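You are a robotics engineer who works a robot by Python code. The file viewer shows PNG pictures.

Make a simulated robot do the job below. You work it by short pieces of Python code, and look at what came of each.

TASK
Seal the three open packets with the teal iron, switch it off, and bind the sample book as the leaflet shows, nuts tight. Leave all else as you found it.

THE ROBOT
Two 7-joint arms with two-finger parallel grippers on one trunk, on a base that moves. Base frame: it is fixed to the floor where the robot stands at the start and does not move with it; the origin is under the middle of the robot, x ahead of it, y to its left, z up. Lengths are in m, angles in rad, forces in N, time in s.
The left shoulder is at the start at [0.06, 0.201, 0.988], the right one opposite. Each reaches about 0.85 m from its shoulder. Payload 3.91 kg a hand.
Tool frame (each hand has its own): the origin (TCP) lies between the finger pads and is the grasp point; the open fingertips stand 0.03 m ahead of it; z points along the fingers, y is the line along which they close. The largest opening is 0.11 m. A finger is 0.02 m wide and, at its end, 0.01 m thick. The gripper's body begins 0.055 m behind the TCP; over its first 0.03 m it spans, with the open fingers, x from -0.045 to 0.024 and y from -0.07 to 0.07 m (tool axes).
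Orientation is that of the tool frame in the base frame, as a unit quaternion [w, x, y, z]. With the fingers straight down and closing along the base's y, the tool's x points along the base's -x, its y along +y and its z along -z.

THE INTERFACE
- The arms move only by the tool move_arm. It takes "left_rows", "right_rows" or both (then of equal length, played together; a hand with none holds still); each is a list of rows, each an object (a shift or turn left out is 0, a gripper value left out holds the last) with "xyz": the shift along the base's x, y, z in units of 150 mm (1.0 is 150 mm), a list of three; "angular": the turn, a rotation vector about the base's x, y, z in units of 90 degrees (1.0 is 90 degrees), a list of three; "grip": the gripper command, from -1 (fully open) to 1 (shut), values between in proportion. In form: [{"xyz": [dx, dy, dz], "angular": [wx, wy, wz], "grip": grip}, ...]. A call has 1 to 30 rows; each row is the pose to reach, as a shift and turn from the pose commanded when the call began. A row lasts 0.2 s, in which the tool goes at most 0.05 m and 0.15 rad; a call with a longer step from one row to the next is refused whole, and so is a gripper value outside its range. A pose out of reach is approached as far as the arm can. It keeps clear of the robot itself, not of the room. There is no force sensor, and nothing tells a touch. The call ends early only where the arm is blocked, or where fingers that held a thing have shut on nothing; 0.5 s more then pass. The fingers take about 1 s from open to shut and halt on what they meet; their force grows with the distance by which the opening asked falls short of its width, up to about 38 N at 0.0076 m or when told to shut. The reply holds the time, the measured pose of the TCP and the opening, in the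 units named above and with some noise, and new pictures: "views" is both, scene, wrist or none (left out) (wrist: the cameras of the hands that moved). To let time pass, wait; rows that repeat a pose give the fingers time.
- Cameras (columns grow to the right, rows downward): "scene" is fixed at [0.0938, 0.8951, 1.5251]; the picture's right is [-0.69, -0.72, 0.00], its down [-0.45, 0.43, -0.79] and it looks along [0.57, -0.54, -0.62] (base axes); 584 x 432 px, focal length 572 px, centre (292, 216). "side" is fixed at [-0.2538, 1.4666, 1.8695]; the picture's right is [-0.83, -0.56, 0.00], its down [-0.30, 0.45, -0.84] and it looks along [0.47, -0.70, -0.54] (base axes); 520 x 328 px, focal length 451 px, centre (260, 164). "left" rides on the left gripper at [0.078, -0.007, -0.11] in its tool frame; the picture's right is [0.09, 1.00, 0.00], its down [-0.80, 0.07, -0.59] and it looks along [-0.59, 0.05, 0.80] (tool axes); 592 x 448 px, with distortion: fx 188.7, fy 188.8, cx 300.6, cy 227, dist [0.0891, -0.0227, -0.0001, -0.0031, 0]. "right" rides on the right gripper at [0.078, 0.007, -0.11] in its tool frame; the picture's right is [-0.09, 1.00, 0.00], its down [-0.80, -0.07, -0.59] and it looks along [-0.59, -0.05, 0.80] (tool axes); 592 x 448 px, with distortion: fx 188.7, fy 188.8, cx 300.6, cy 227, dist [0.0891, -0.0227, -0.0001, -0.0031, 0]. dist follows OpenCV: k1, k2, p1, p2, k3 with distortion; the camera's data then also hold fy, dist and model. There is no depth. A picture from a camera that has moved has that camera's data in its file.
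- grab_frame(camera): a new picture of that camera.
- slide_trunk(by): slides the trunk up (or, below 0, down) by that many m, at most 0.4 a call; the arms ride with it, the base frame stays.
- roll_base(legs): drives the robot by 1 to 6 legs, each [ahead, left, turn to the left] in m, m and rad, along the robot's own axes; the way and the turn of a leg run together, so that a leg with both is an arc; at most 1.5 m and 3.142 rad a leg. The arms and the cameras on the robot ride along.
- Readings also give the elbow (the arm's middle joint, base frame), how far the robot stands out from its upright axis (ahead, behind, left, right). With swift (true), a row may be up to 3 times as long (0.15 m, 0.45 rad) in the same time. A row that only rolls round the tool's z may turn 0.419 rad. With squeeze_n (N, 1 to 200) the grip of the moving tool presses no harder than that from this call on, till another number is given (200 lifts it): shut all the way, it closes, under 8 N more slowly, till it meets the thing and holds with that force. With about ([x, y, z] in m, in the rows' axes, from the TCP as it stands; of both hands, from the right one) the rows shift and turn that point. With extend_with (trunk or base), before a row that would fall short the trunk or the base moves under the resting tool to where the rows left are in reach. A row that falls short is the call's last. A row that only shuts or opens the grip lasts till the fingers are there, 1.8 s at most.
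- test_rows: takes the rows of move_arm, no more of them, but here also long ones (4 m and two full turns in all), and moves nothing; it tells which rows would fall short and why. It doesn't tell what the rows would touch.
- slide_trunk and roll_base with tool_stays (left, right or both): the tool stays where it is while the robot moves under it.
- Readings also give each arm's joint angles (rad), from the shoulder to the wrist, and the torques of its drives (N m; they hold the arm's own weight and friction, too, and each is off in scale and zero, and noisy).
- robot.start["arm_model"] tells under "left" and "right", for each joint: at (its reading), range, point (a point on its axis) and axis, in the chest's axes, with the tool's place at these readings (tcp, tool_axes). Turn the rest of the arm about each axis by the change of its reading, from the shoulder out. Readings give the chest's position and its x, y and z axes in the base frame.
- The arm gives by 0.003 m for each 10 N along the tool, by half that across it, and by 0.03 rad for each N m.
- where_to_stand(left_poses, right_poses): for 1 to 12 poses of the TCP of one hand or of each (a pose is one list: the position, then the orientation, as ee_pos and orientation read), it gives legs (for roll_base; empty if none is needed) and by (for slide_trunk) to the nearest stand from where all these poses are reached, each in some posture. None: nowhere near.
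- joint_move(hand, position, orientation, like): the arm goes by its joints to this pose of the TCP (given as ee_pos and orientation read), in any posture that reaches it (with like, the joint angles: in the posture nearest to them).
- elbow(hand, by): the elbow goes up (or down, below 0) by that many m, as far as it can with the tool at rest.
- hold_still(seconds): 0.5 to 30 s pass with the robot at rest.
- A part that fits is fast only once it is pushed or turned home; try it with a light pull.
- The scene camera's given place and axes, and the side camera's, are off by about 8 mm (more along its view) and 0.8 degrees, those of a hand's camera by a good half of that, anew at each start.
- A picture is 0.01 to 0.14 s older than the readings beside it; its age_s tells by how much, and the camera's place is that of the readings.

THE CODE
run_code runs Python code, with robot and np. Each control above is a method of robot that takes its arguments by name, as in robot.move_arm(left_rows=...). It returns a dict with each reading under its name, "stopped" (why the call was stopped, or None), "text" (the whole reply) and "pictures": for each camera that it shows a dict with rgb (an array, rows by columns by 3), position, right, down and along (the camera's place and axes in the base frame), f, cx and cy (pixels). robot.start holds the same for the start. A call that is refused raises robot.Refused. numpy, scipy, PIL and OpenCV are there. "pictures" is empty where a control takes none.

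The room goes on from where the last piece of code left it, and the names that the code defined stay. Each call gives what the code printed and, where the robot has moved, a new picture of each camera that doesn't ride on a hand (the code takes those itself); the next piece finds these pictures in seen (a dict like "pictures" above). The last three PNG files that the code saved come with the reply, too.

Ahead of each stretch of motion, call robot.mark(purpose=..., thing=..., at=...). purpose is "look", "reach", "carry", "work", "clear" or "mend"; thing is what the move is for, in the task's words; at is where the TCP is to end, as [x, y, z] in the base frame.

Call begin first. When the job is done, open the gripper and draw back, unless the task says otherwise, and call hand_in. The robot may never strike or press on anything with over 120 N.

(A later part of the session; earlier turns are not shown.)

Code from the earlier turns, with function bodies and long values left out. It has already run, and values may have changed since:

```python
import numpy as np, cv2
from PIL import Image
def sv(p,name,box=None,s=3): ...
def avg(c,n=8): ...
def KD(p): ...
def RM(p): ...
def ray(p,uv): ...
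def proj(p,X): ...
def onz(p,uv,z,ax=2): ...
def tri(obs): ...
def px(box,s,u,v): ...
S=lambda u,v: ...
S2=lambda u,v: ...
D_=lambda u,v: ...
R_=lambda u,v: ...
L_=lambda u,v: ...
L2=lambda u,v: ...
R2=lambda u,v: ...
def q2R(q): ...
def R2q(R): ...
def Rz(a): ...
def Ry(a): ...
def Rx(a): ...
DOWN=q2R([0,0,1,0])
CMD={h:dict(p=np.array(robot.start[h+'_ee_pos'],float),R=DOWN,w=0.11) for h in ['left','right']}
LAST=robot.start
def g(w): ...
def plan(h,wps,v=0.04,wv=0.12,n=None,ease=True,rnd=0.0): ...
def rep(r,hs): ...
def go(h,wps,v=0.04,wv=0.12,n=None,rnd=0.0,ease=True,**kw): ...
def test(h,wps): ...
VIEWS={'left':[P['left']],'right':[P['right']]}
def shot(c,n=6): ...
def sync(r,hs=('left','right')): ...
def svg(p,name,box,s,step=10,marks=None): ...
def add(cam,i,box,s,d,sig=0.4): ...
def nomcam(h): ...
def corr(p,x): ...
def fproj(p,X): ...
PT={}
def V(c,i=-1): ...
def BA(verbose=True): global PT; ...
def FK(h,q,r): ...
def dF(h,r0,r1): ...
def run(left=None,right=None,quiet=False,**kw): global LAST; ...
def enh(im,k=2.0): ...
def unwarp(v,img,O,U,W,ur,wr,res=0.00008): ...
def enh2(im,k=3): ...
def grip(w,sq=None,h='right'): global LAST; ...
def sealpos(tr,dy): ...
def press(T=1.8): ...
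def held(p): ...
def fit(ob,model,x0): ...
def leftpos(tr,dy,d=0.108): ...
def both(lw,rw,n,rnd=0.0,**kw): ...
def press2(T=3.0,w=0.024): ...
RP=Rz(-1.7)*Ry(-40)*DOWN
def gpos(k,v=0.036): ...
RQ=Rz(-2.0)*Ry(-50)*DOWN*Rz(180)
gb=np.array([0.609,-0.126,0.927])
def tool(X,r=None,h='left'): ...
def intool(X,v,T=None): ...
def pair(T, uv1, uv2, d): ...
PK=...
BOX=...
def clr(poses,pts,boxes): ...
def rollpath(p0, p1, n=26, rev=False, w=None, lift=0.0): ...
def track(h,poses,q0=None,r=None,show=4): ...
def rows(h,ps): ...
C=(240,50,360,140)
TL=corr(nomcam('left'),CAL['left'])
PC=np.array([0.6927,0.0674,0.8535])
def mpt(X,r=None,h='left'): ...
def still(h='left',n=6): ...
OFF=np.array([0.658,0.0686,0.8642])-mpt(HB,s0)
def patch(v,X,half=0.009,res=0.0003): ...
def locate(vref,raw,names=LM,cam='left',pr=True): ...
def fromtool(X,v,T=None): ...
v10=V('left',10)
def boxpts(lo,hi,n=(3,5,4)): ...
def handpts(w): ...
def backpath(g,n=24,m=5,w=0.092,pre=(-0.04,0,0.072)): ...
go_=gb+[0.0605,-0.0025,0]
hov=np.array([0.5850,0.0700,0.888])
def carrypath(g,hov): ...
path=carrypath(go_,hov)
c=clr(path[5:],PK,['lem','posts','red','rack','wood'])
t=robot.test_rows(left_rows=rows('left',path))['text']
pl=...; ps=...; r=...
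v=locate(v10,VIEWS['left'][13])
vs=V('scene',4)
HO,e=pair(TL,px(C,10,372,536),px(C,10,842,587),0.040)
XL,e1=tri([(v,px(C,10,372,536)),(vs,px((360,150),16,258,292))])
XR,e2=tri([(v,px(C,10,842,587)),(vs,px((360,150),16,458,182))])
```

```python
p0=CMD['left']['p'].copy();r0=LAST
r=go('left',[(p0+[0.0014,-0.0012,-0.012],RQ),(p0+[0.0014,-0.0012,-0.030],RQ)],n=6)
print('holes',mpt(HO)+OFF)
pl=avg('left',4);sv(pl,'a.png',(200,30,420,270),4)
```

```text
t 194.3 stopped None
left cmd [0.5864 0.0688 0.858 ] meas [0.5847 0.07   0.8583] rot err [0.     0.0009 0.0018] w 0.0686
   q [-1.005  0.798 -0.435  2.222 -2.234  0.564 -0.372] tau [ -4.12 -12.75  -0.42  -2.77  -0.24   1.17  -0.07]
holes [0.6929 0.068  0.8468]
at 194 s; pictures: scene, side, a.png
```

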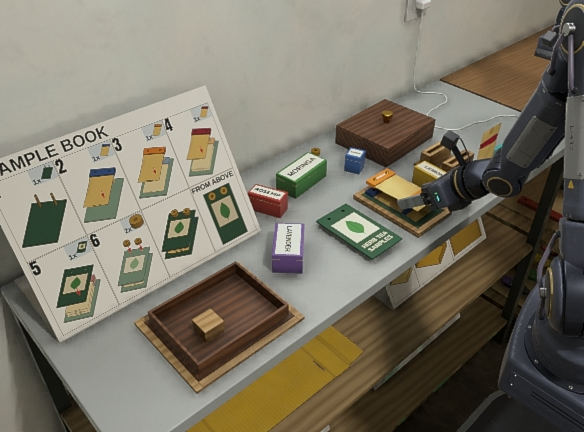

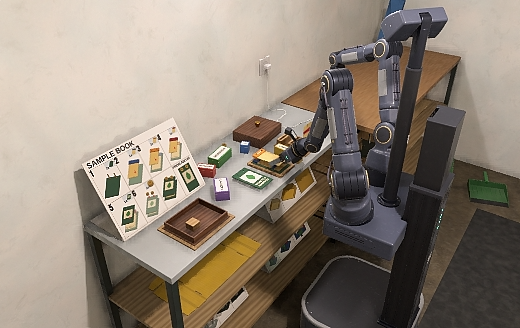

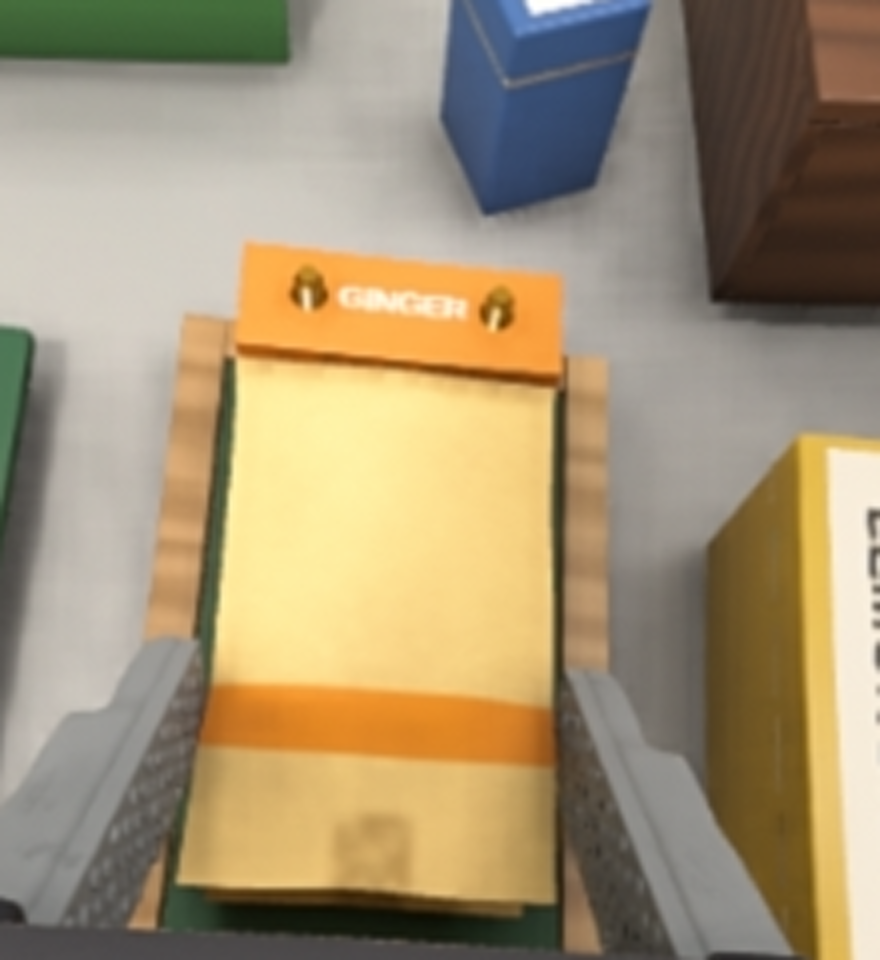

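```python
p0=CMD['left']['p'].copy();r0=LAST
PB=np.array([p0[0],p0[1],0.844])
r=go('left',[(PB,RQ)],n=3)
print(dF('left',r0,r),'holes',mpt(HO)+OFF)
i1=svg(avg('left',3),None,(200,30,420,270),3)
robot.mark(purpose='clear',thing='orange packet',at=list(PB))
grip(0.090,None,'left')
i2=svg(avg('left',3),None,(200,30,420,270),3)
Image.fromarray(np.hstack([i1,i2])).save('a.png')
ps=avg('scene',4);sv(ps,'b.png',(345,160,465,240),9)
gr=gb+[-0.0595,0.0008,0]
path=backpath(gr,pre=(-0.02,0,0.075))
print(clr(path[:-3],handpts(0.092),['lem','red','rack']),clr(path,handpts(0.092),['red','rack']))
print(robot.test_rows(left_rows=rows('left',path))['text']);track('left',path,show=6);
```

```text
t 195.3 stopped None
left cmd [0.5864 0.0688 0.844 ] meas [0.5858 0.0703 0.8447] rot err [0.0018 0.0008 0.0026] w 0.0686
   q [-0.967  0.838 -0.401  2.224 -2.283  0.604 -0.318] tau [ -4.57 -13.84  -0.48  -2.49  -0.24   1.19  -0.06]
[-2.7973  0.9396  3.748 ] holes [0.694  0.0684 0.8332]
  grip 0.09 None -> 0.0893 t 196.1
{'lem': (np.float64(0.015), 1), 'red': (np.float64(0.0086), 26), 'rack': (np.float64(0.0872), 1)} {'red': (np.float64(0.0082), 27), 'rack': (np.float64(0.0557), 29)}
every row is in reach
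6 [-1.15  0.6  -0.49  2.14 -1.61  0.47 -0.46] elbow [0.261 0.185 1.309] wrist [0.417 0.057 1.07 ] 0.0
12 [-1.25  0.52 -0.4   1.98 -1.09  0.66 -0.12] elbow [0.237 0.202 1.317] wrist [0.4   0.006 1.136] 0.0
18 [-1.37  0.63 -0.43  1.77 -0.8   0.78  0.52] elbow [0.224 0.163 1.31 ] wrist [ 0.389 -0.059  1.166] 0.0
24 [-1.45  0.8  -0.53  1.59 -0.54  0.8   1.2 ] elbow [0.215 0.106 1.29 ] wrist [ 0.395 -0.115  1.163] 0.0
30 [-1.41  0.98 -0.56  1.62 -0.53  0.6   1.37] elbow [0.23  0.057 1.259] wrist [ 0.418 -0.121  1.084] 0.0
at 196 s; pictures: scene, side, a.png, b.png
```

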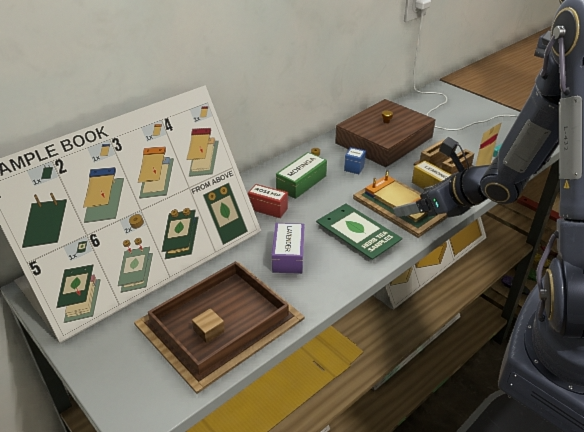

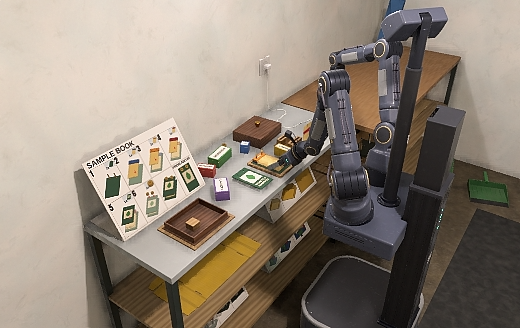

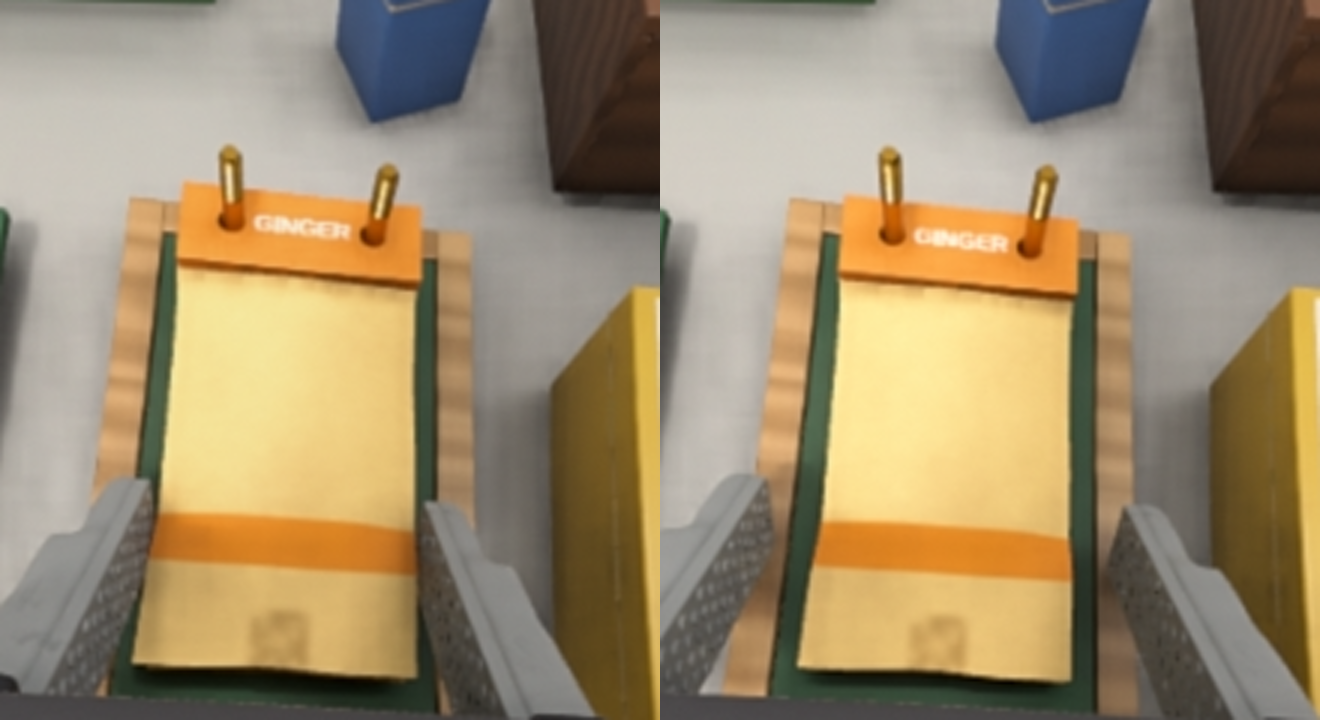

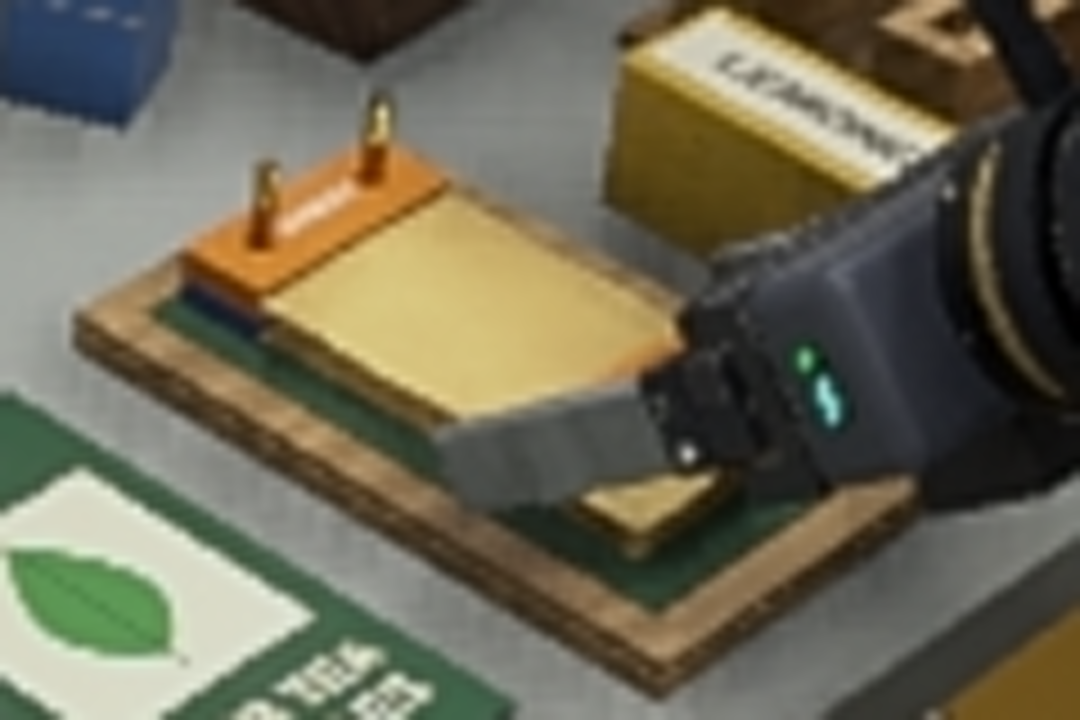

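```python
c=clr(path[:25],handpts(0.092),['red']);print(c)
if c['red'][0]>0.012:
    robot.mark(purpose='reach',thing='red packet',at=list(gr))
    r=run(left=path)
    pl=shot('left');sv(pl,'a.png',(150,0,450,280),4)
    print(intool([PT['rTL2'],PT['rTR2']],V('left')))
```

```text
{'red': (np.float64(0.0354), 24)}
t 202.5 stopped None
left cmd [ 0.5495 -0.1252  0.927 ] meas [ 0.5479 -0.1233  0.9268] rot err [ 0.0015 -0.0042 -0.0038] w 0.0929
   q [-1.44   0.96  -0.56   1.656 -0.565  0.593  1.422] tau [ -3.88 -16.76  -2.14  -5.58  -0.35  -0.18  -0.04]
left view 14 [ 0.4176 -0.1261  0.9608]
[[-0.023   0.0354 -0.0018]
 [-0.0231 -0.035  -0.0023]]
at 203 s; pictures: scene, side, a.png
```

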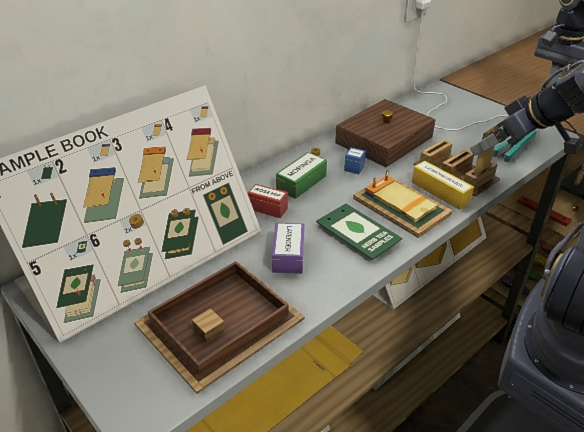

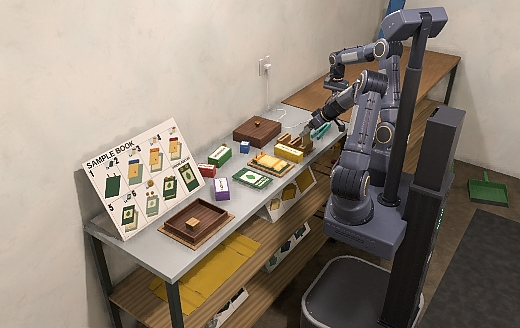

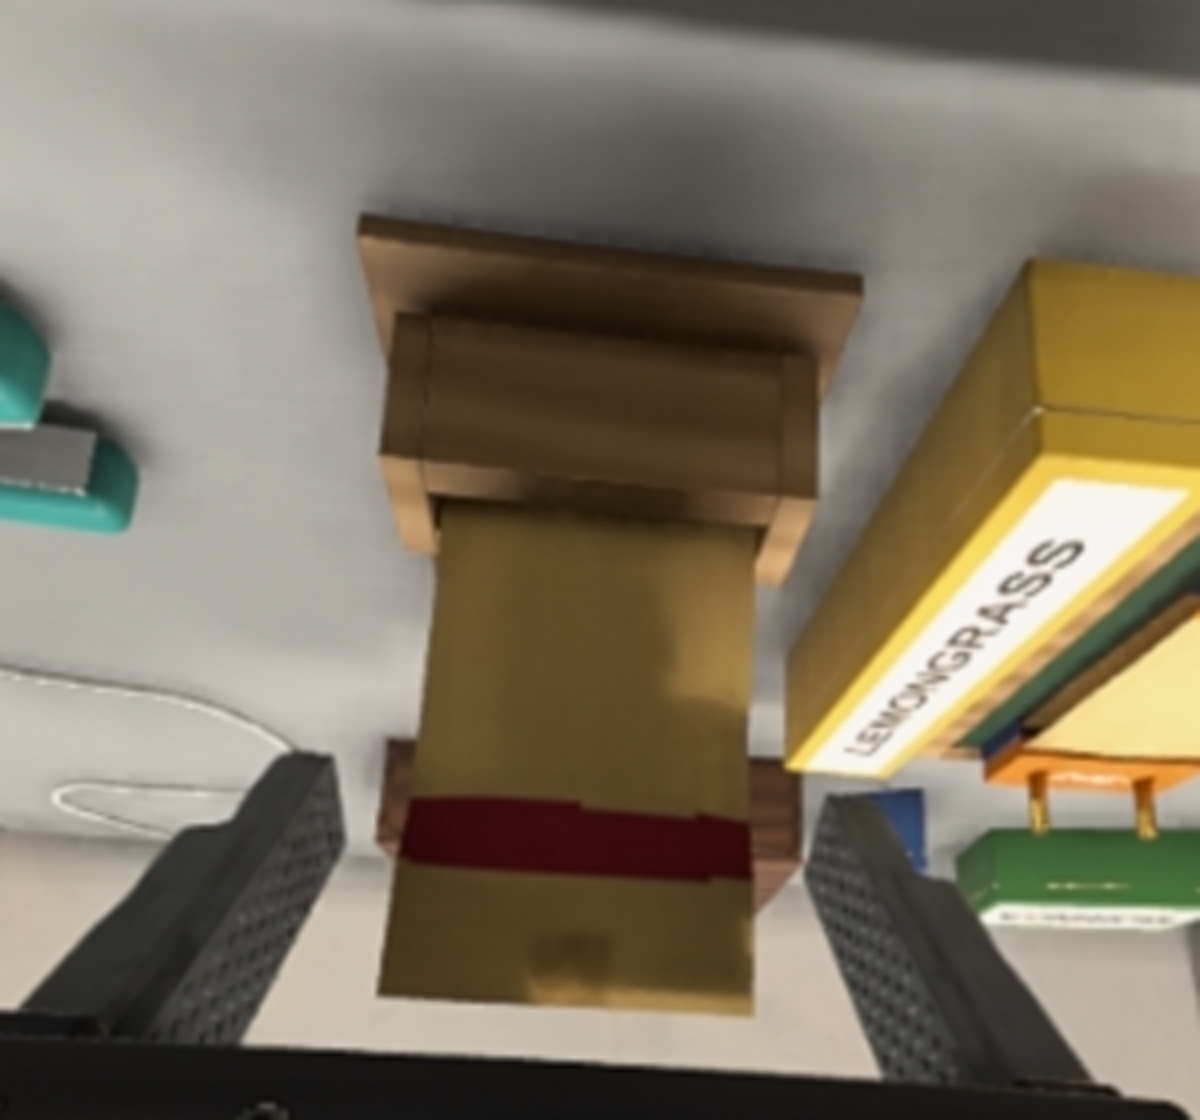

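```python
r=grip(0.060,8,'left')
assert abs(r['left_gripper_width']-0.069)<0.003
hov=np.array([0.5858,0.0690,0.886])
path=carrypath(gr,hov)
c=clr(path[5:],PK,['lem','posts','rack','wood']);print(c,clr(path,handpts(0.07),['lem']))
t=robot.test_rows(left_rows=rows('left',path))['text'];print(t)
if t.startswith('every') and min(x[0] for x in c.values())>0.008:
    robot.mark(purpose='carry',thing='red packet',at=[0.586,0.069,0.852])
    r=run(left=path)
    pl=shot('left');sv(pl,'a.png',None,2.5)
    ps=shot('scene');sv(ps,'b.png',(360,150,420,205),16)
    sv(pl,'c.png',(240,50,360,140),10)
```

```text
grip 0.06 8 -> 0.0687 t 204.7
{'lem': (np.float64(0.026), 4), 'posts': (np.float64(0.0138), 23), 'rack': (np.float64(0.0322), 3), 'wood': (np.float64(0.065), 23)} {'lem': (np.float64(0.0296), 28)}
every row is in reach
t 211.0 stopped None
left cmd [0.5858 0.069  0.886 ] meas [0.5843 0.0713 0.8867] rot err [ 0.0019  0.0124 -0.0018] w 0.0687
   q [-1.096  0.721 -0.522  2.22  -2.108  0.475 -0.517] tau [ -4.17 -12.69  -0.67  -3.72  -0.19   1.05  -0.04]
left view 15 [0.5515 0.0811 1.0175]
scene view 5 [0.0938 0.8951 1.5251]
at 211 s; pictures: scene, side, a.png, b.png, c.png
```

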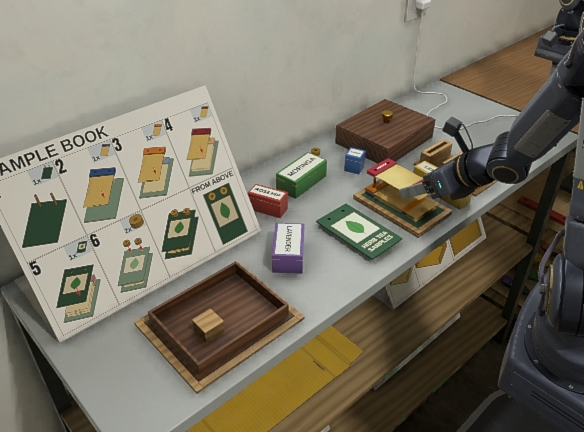

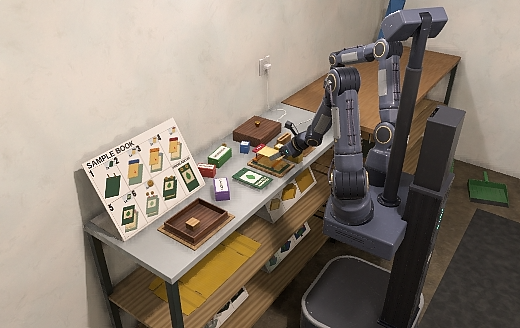

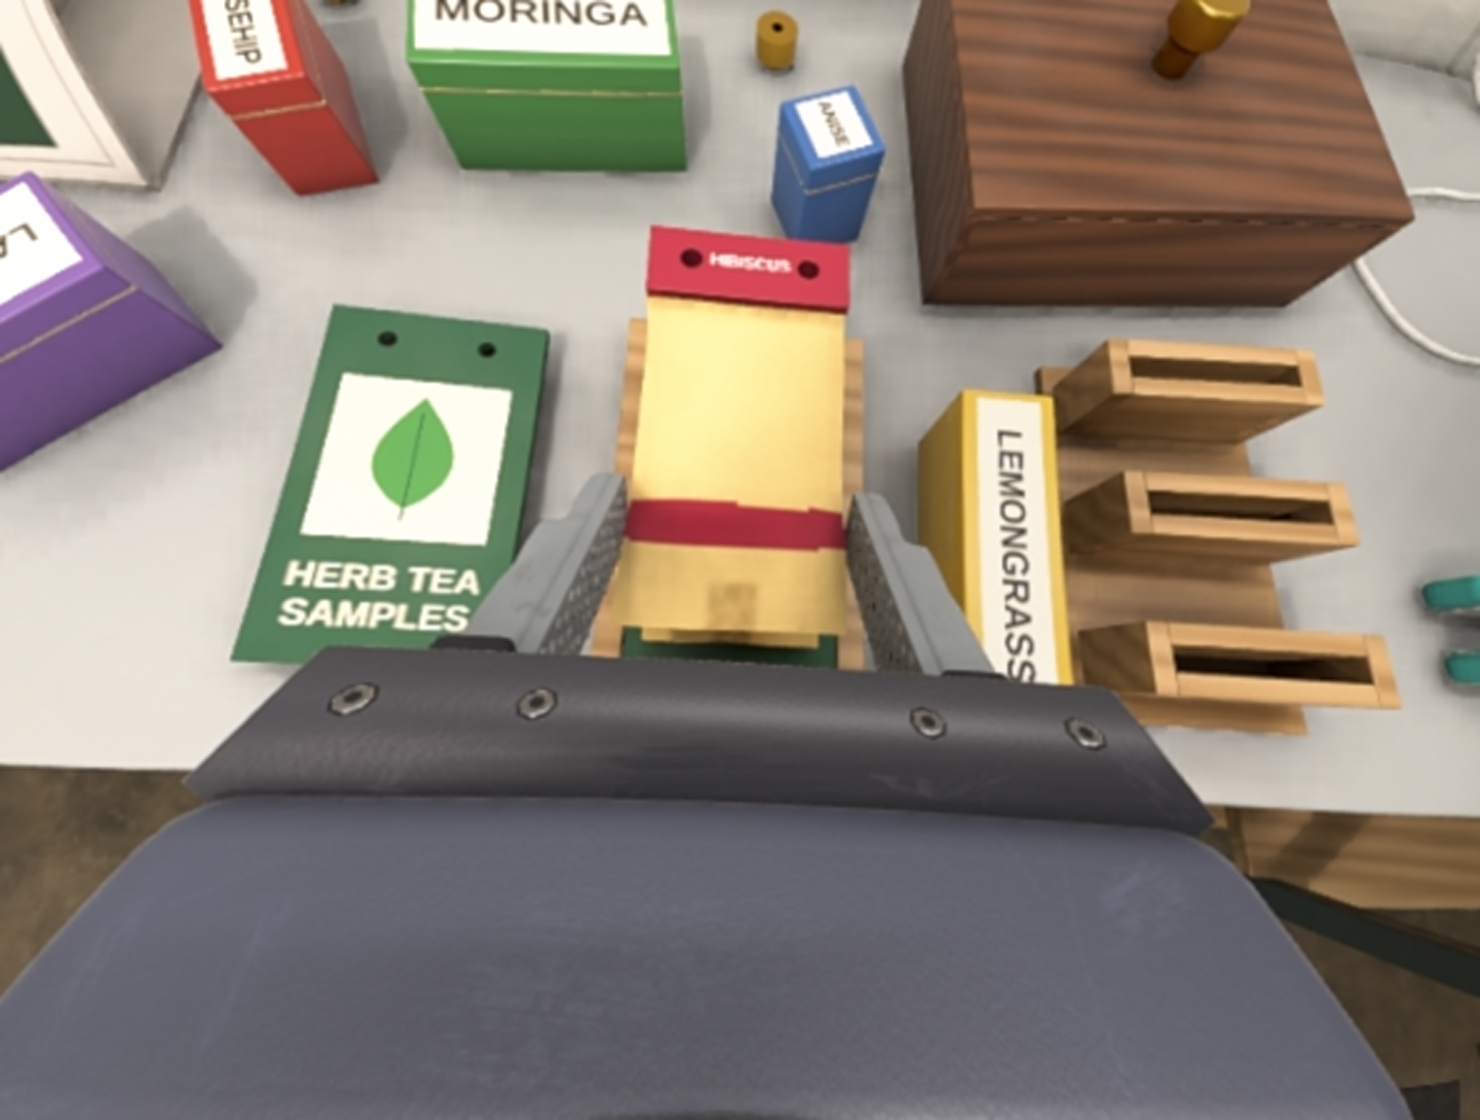

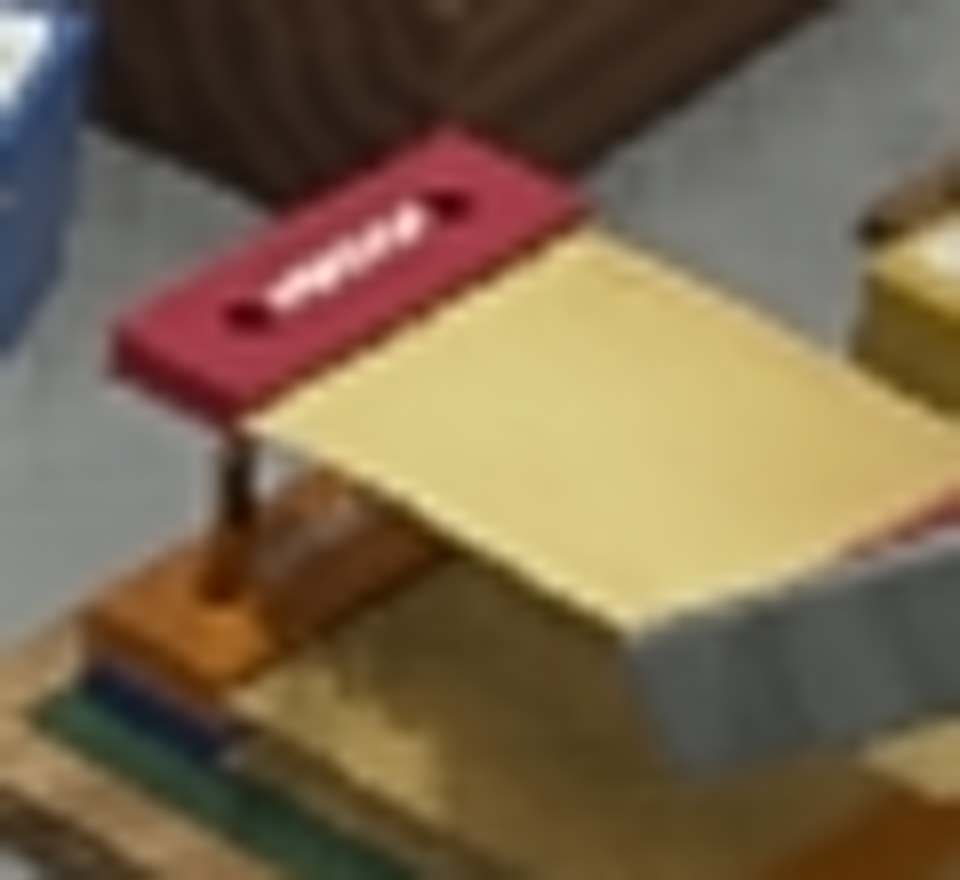

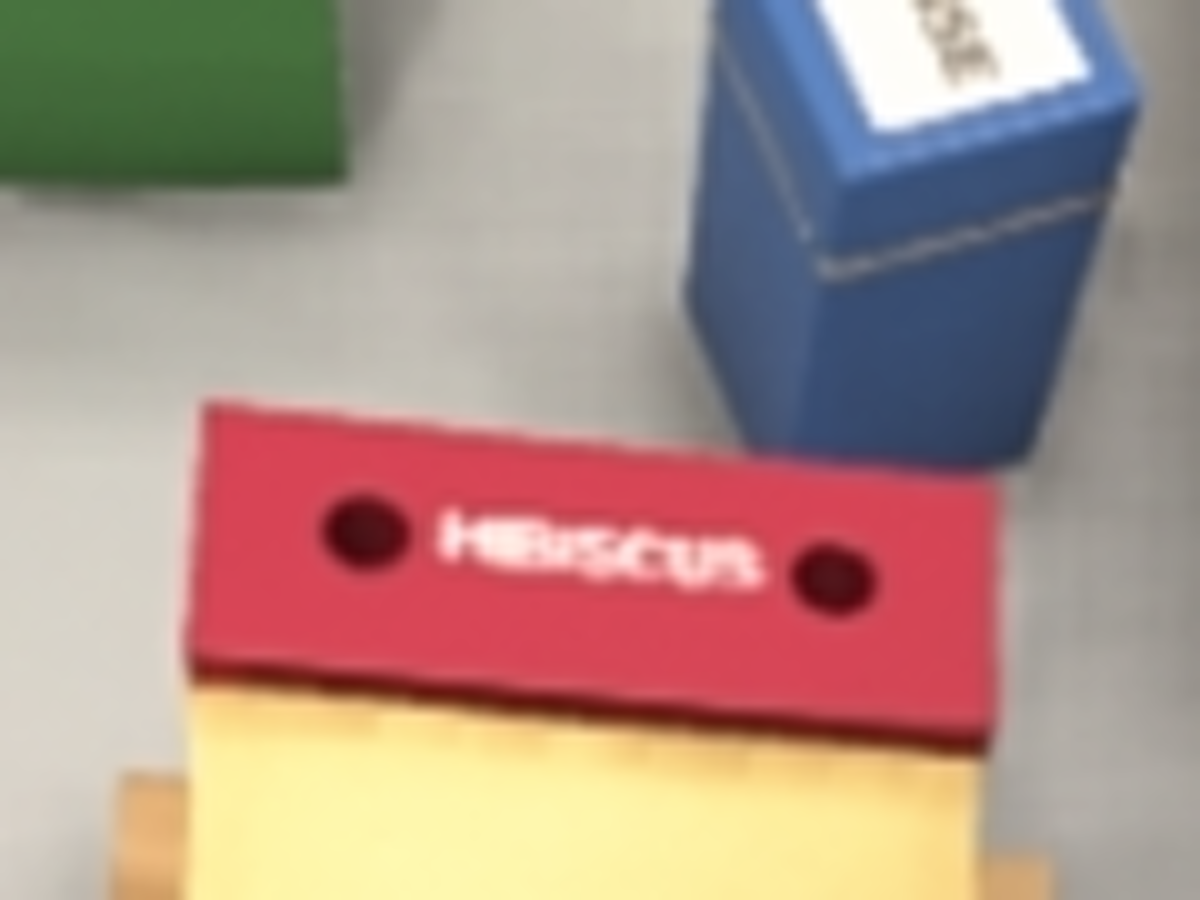

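```python
v=locate(v10,VIEWS['left'][15]);vs=V('scene',5);v15=v
uL,uR=px(C,10,365,533),px(C,10,834,579)
HR,e=pair(TL,uL,uR,0.040);print(HR,e,fromtool(HR,v))
XL,e1=tri([(v,uL),(vs,px((360,150),16,247,317))]);XR,e2=tri([(v,uR),(vs,px((360,150),16,447,206))])
print(XL,XR,e1,e2,(XL+XR)/2,PC)
print(mpt(HR)+OFF)
```

```text
located on 7 marks, rms px 0.12 [-0.0016  0.     -0.0022  0.0015 -0.0001 -0.0003]
[ 0.0607 -0.0015  0.09  ] [ 0.04 -0.32 -0.03  0.33] [[0.6921 0.0691 0.8744]]
[0.6933 0.0891 0.8738] [0.6924 0.0489 0.8735] [ 0.  -0.   0.1  0.1] [ 0. -0.  0.  0.] [0.6928 0.069  0.8737] [0.6927 0.0674 0.8535]
[0.6933 0.0696 0.8735]
at 211 s; pictures: none, as the robot has not moved
```

```python
p0=CMD['left']['p'].copy();r0=LAST
r=go('left',[(p0+[0.0003,-0.0016,-0.010],RQ),(p0+[0.0003,-0.0016,-0.034],RQ)],n=7)
print('holes',mpt(HR)+OFF,dF('left',r0,r))
pl=avg('left',4);sv(pl,'a.png',(200,30,420,270),4)
```

```text
t 212.8 stopped None
left cmd [0.5861 0.0674 0.852 ] meas [0.5843 0.0684 0.8527] rot err [ 0.      0.0098 -0.0027] w 0.0687
   q [-0.993  0.815 -0.424  2.218 -2.246  0.565 -0.358] tau [ -4.26 -13.04  -0.46  -3.15  -0.3    1.24  -0.08]
holes [0.6934 0.0666 0.8398] [-2.1972  0.7256  1.6387]
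at 213 s; pictures: scene, side, a.png
```

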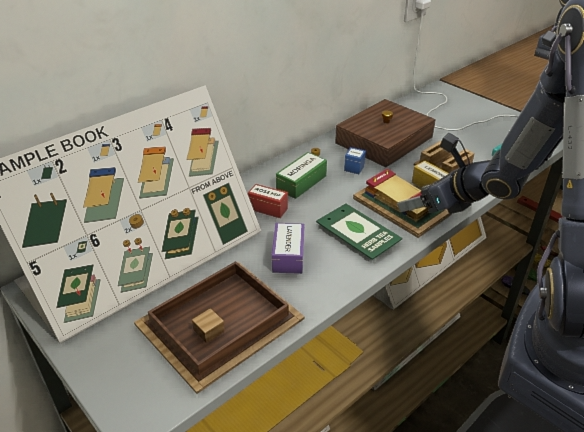

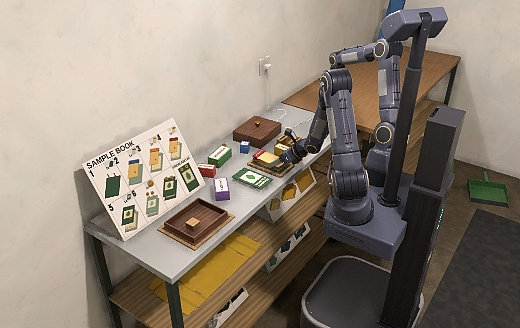

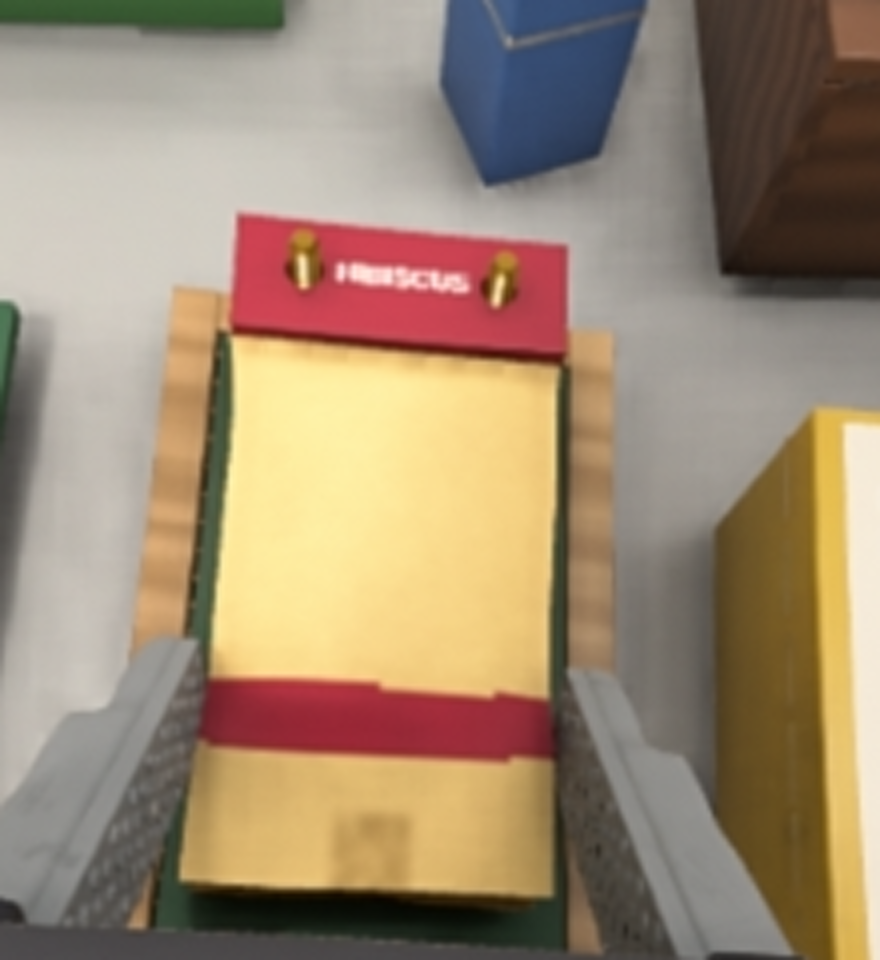

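```python
robot.mark(purpose='clear',thing='red packet',at=list(CMD['left']['p']))
grip(0.092,None,'left')
pl=shot('left');sv(pl,'a.png',(60,30,420,270),4)
ps=shot('scene');sv(ps,'b.png',(305,160,465,270),9)
```

```text
grip 0.092 None -> 0.0918 t 213.6
left view 16 [0.5519 0.0777 0.9844]
scene view 6 [0.0938 0.8951 1.5251]
at 214 s; pictures: scene, side, a.png, b.png
```

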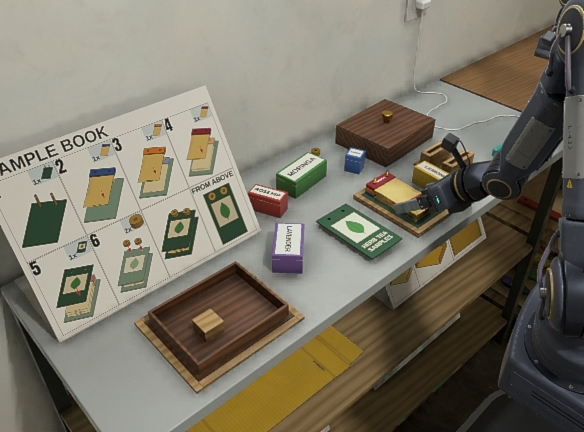

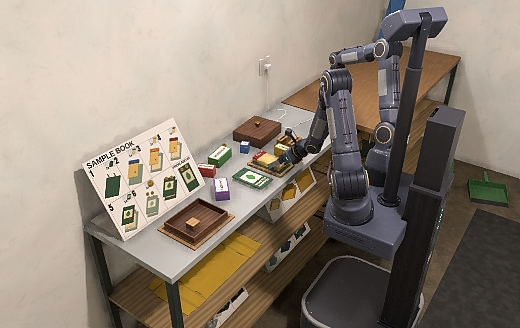

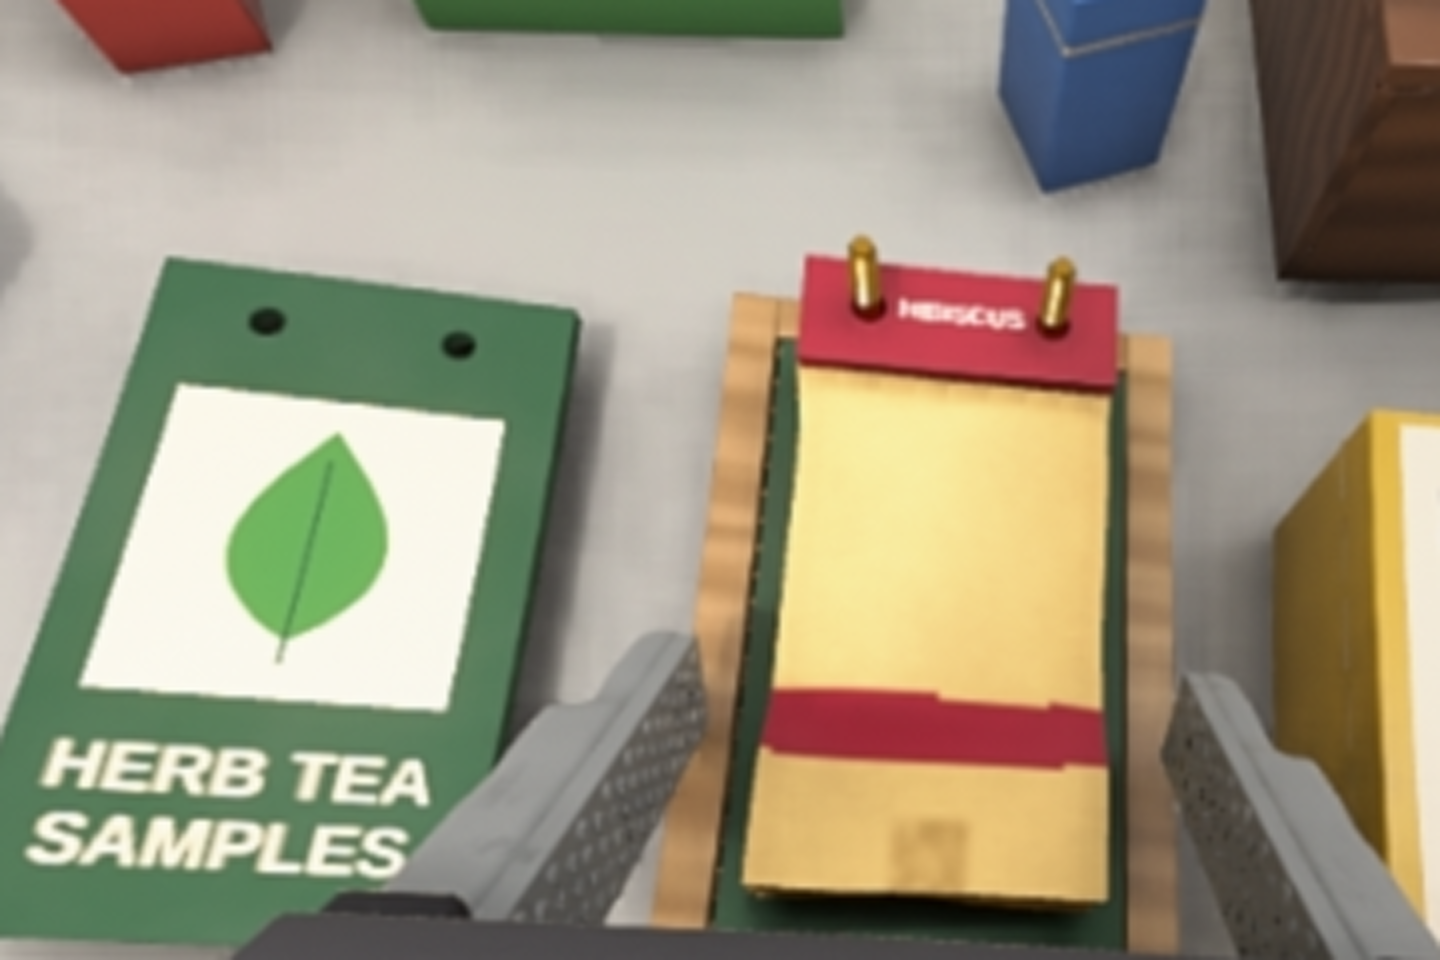

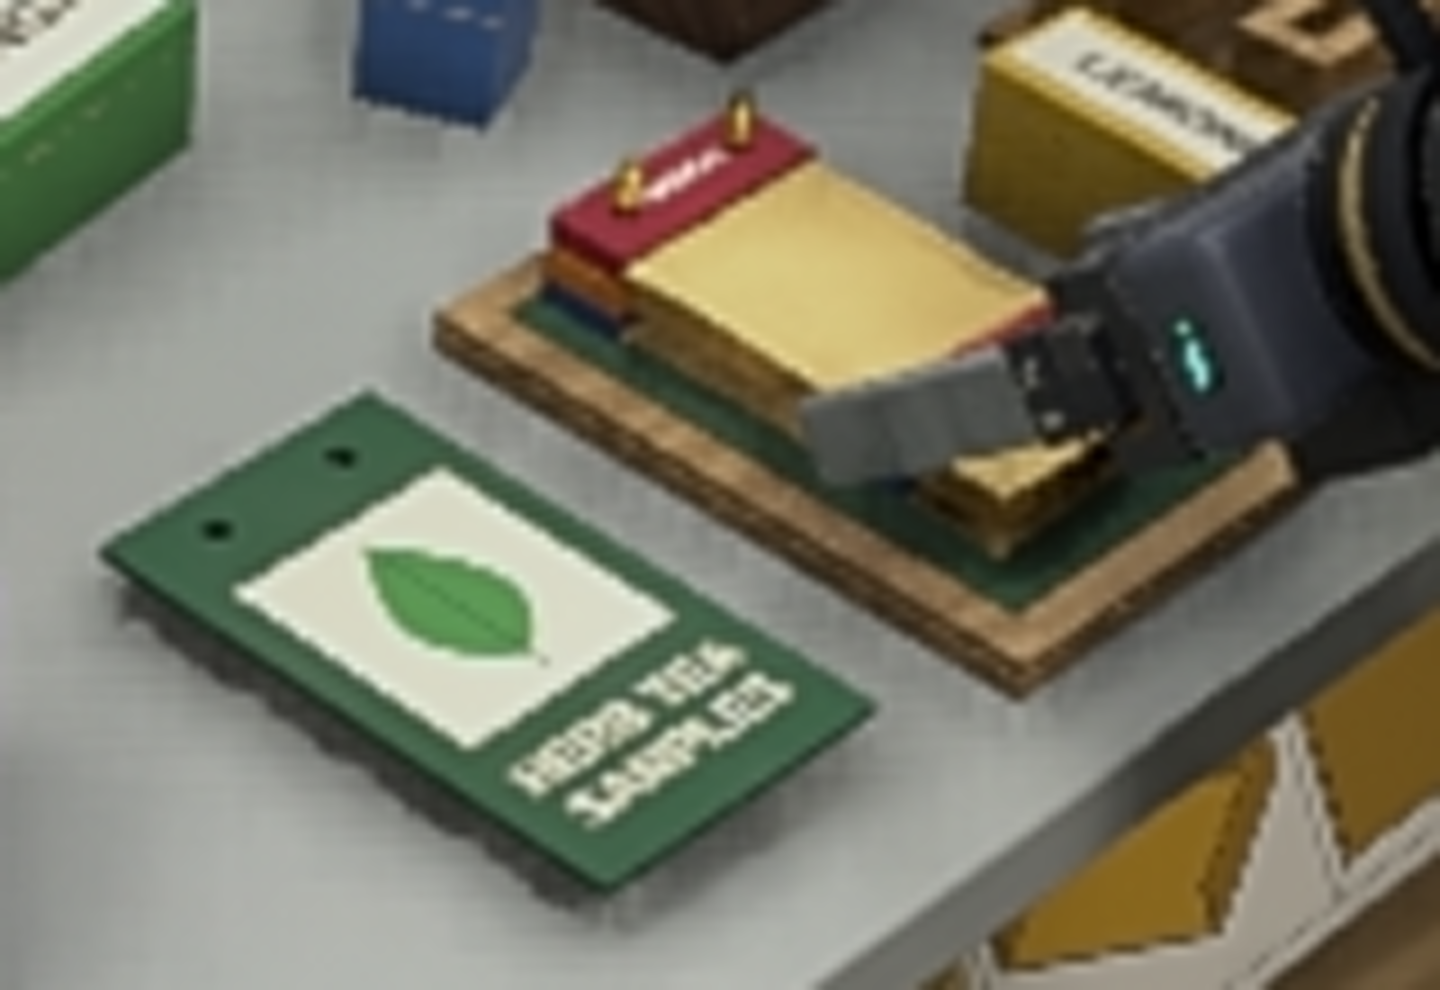

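```python
v16=locate(v10,VIEWS['left'][16]);vs=V('scene',6)
A=(60,30,420,270);S_=(305,160)
for a,b in [((806,255),(553,213)),((1118,287),(750,112)),((1115,383),(818,152))]:
    print(tri([(v16,px(A,4,*a)),(vs,px(S_,9,*b))]))
print(tri([(v16,px(A,4,861,238)),(vs,px(S_,9,632,160))]),tri([(v16,px(A,4,1063,260)),(vs,px(S_,9,743,96))]))
cc=np.mean([PT['cFR'],PT['cNL']],0);print('cover centre',cc)
RV=Rz(-1.7)*DOWN*Rz(180)
gc=np.array([0.636,0.2035,0.8335])
p0=CMD['left']['p']
path=plan('left',[(p0+[0.002,0.002,0.034],Rz(-2)*Ry(-42)*DOWN*Rz(180),0.10),(gc+[0,-0.003,0.05],RV,0.11),(gc+[0,0,0.025],RV,0.11)],v=0.022,wv=0.12,rnd=0.7)
print(len(path),robot.test_rows(left_rows=rows('left',path))['text']);track('left',path,show=3)
BOX['stack']=([0.565,0.03,0.8],[0.707,0.108,0.836])
print(clr(path,handpts(0.10),['lem','stack','posts']))
```

```text
located on 6 marks, rms px 0.09 [-0.0011  0.0003 -0.0004  0.001   0.0005  0.0002]
(array([0.7047, 0.1002, 0.8386]), array([-0. ,  0. , -0. , -0.1]))
(array([0.7012, 0.0322, 0.8399]), array([-0.1,  0.3, -0.4, -1. ]))
(array([0.6794, 0.0326, 0.8376]), array([-0. ,  0.2, -0.2, -0.5]))
(array([0.6936, 0.0869, 0.8534]), array([-0. ,  0.1, -0.1, -0.2])) (array([0.6924, 0.047 , 0.8534]), array([-0. ,  0. , -0.1, -0.2]))
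cover centre [0.6342 0.204  0.8139]
11 every row is in reach
3 [-1.07  0.72 -0.64  2.07 -1.22  0.2  -1.49] elbow [0.291 0.158 1.295] wrist [0.469 0.088 1.049] 0.0
6 [-0.42  0.58 -0.08  1.87 -0.7   0.6  -2.31] elbow [0.352 0.279 1.281] wrist [0.546 0.142 1.078] 0.0
9 [-0.16  0.67  0.05  1.58 -0.45  0.99 -2.71] elbow [0.39  0.311 1.251] wrist [0.629 0.194 1.086] 0.0
11 [-0.13  0.71  0.04  1.58 -0.45  0.97 -2.73] elbow [0.403 0.313 1.24 ] wrist [0.636 0.204 1.064] 0.0
{'lem': (np.float64(0.0113), 0), 'stack': (np.float64(0.0095), 0), 'posts': (np.float64(0.0524), 6)}
at 214 s; pictures: scene, side
```

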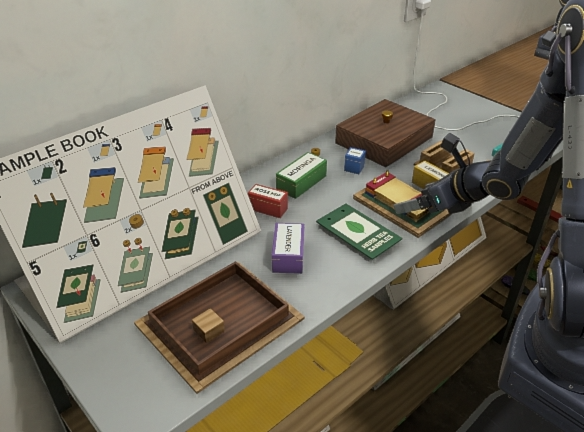

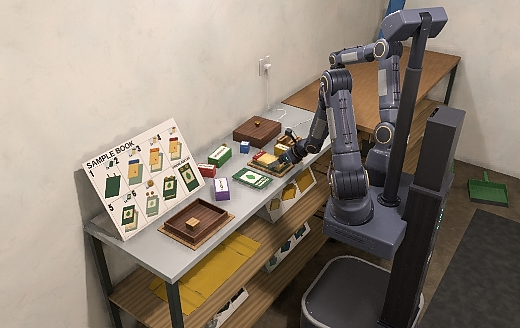

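```python
path=plan('left',[(p0+[0.002,0.002,0.036],Rz(-2)*Ry(-36)*DOWN*Rz(180),0.098),(gc+[0,-0.003,0.052],RV,0.11),(gc,RV,0.11)],v=0.02,wv=0.10,rnd=0.7)
t=robot.test_rows(left_rows=rows('left',path))['text'];c=clr(path,handpts(0.10),['lem','stack','posts']);print(len(path),t,c)
if t.startswith('every') and c['stack'][0]>0.006:
    robot.mark(purpose='reach',thing='front cover',at=list(gc))
    r=run(left=path)
    pl=shot('left');sv(pl,'a.png',None,2.5)
    ps=shot('scene');sv(ps,'b.png',(305,160,465,270),9)
```

```text
14 every row is in reach {'lem': (np.float64(0.0108), 0), 'stack': (np.float64(0.0093), 0), 'posts': (np.float64(0.0526), 8)}
t 217.0 stopped None
left cmd [0.636  0.2035 0.8335] meas [0.6328 0.2058 0.8331] rot err [ 0.002   0.002  -0.0043] w 0.1083
   q [-0.136  0.714  0.01   1.655 -0.466  0.883 -2.717] tau [ -6.36 -17.89   1.54  -4.67  -0.14  -0.06  -0.17]
left view 17 [0.7108 0.2099 0.9437]
scene view 7 [0.0938 0.8951 1.5251]
at 217 s; pictures: scene, side, a.png, b.png
```

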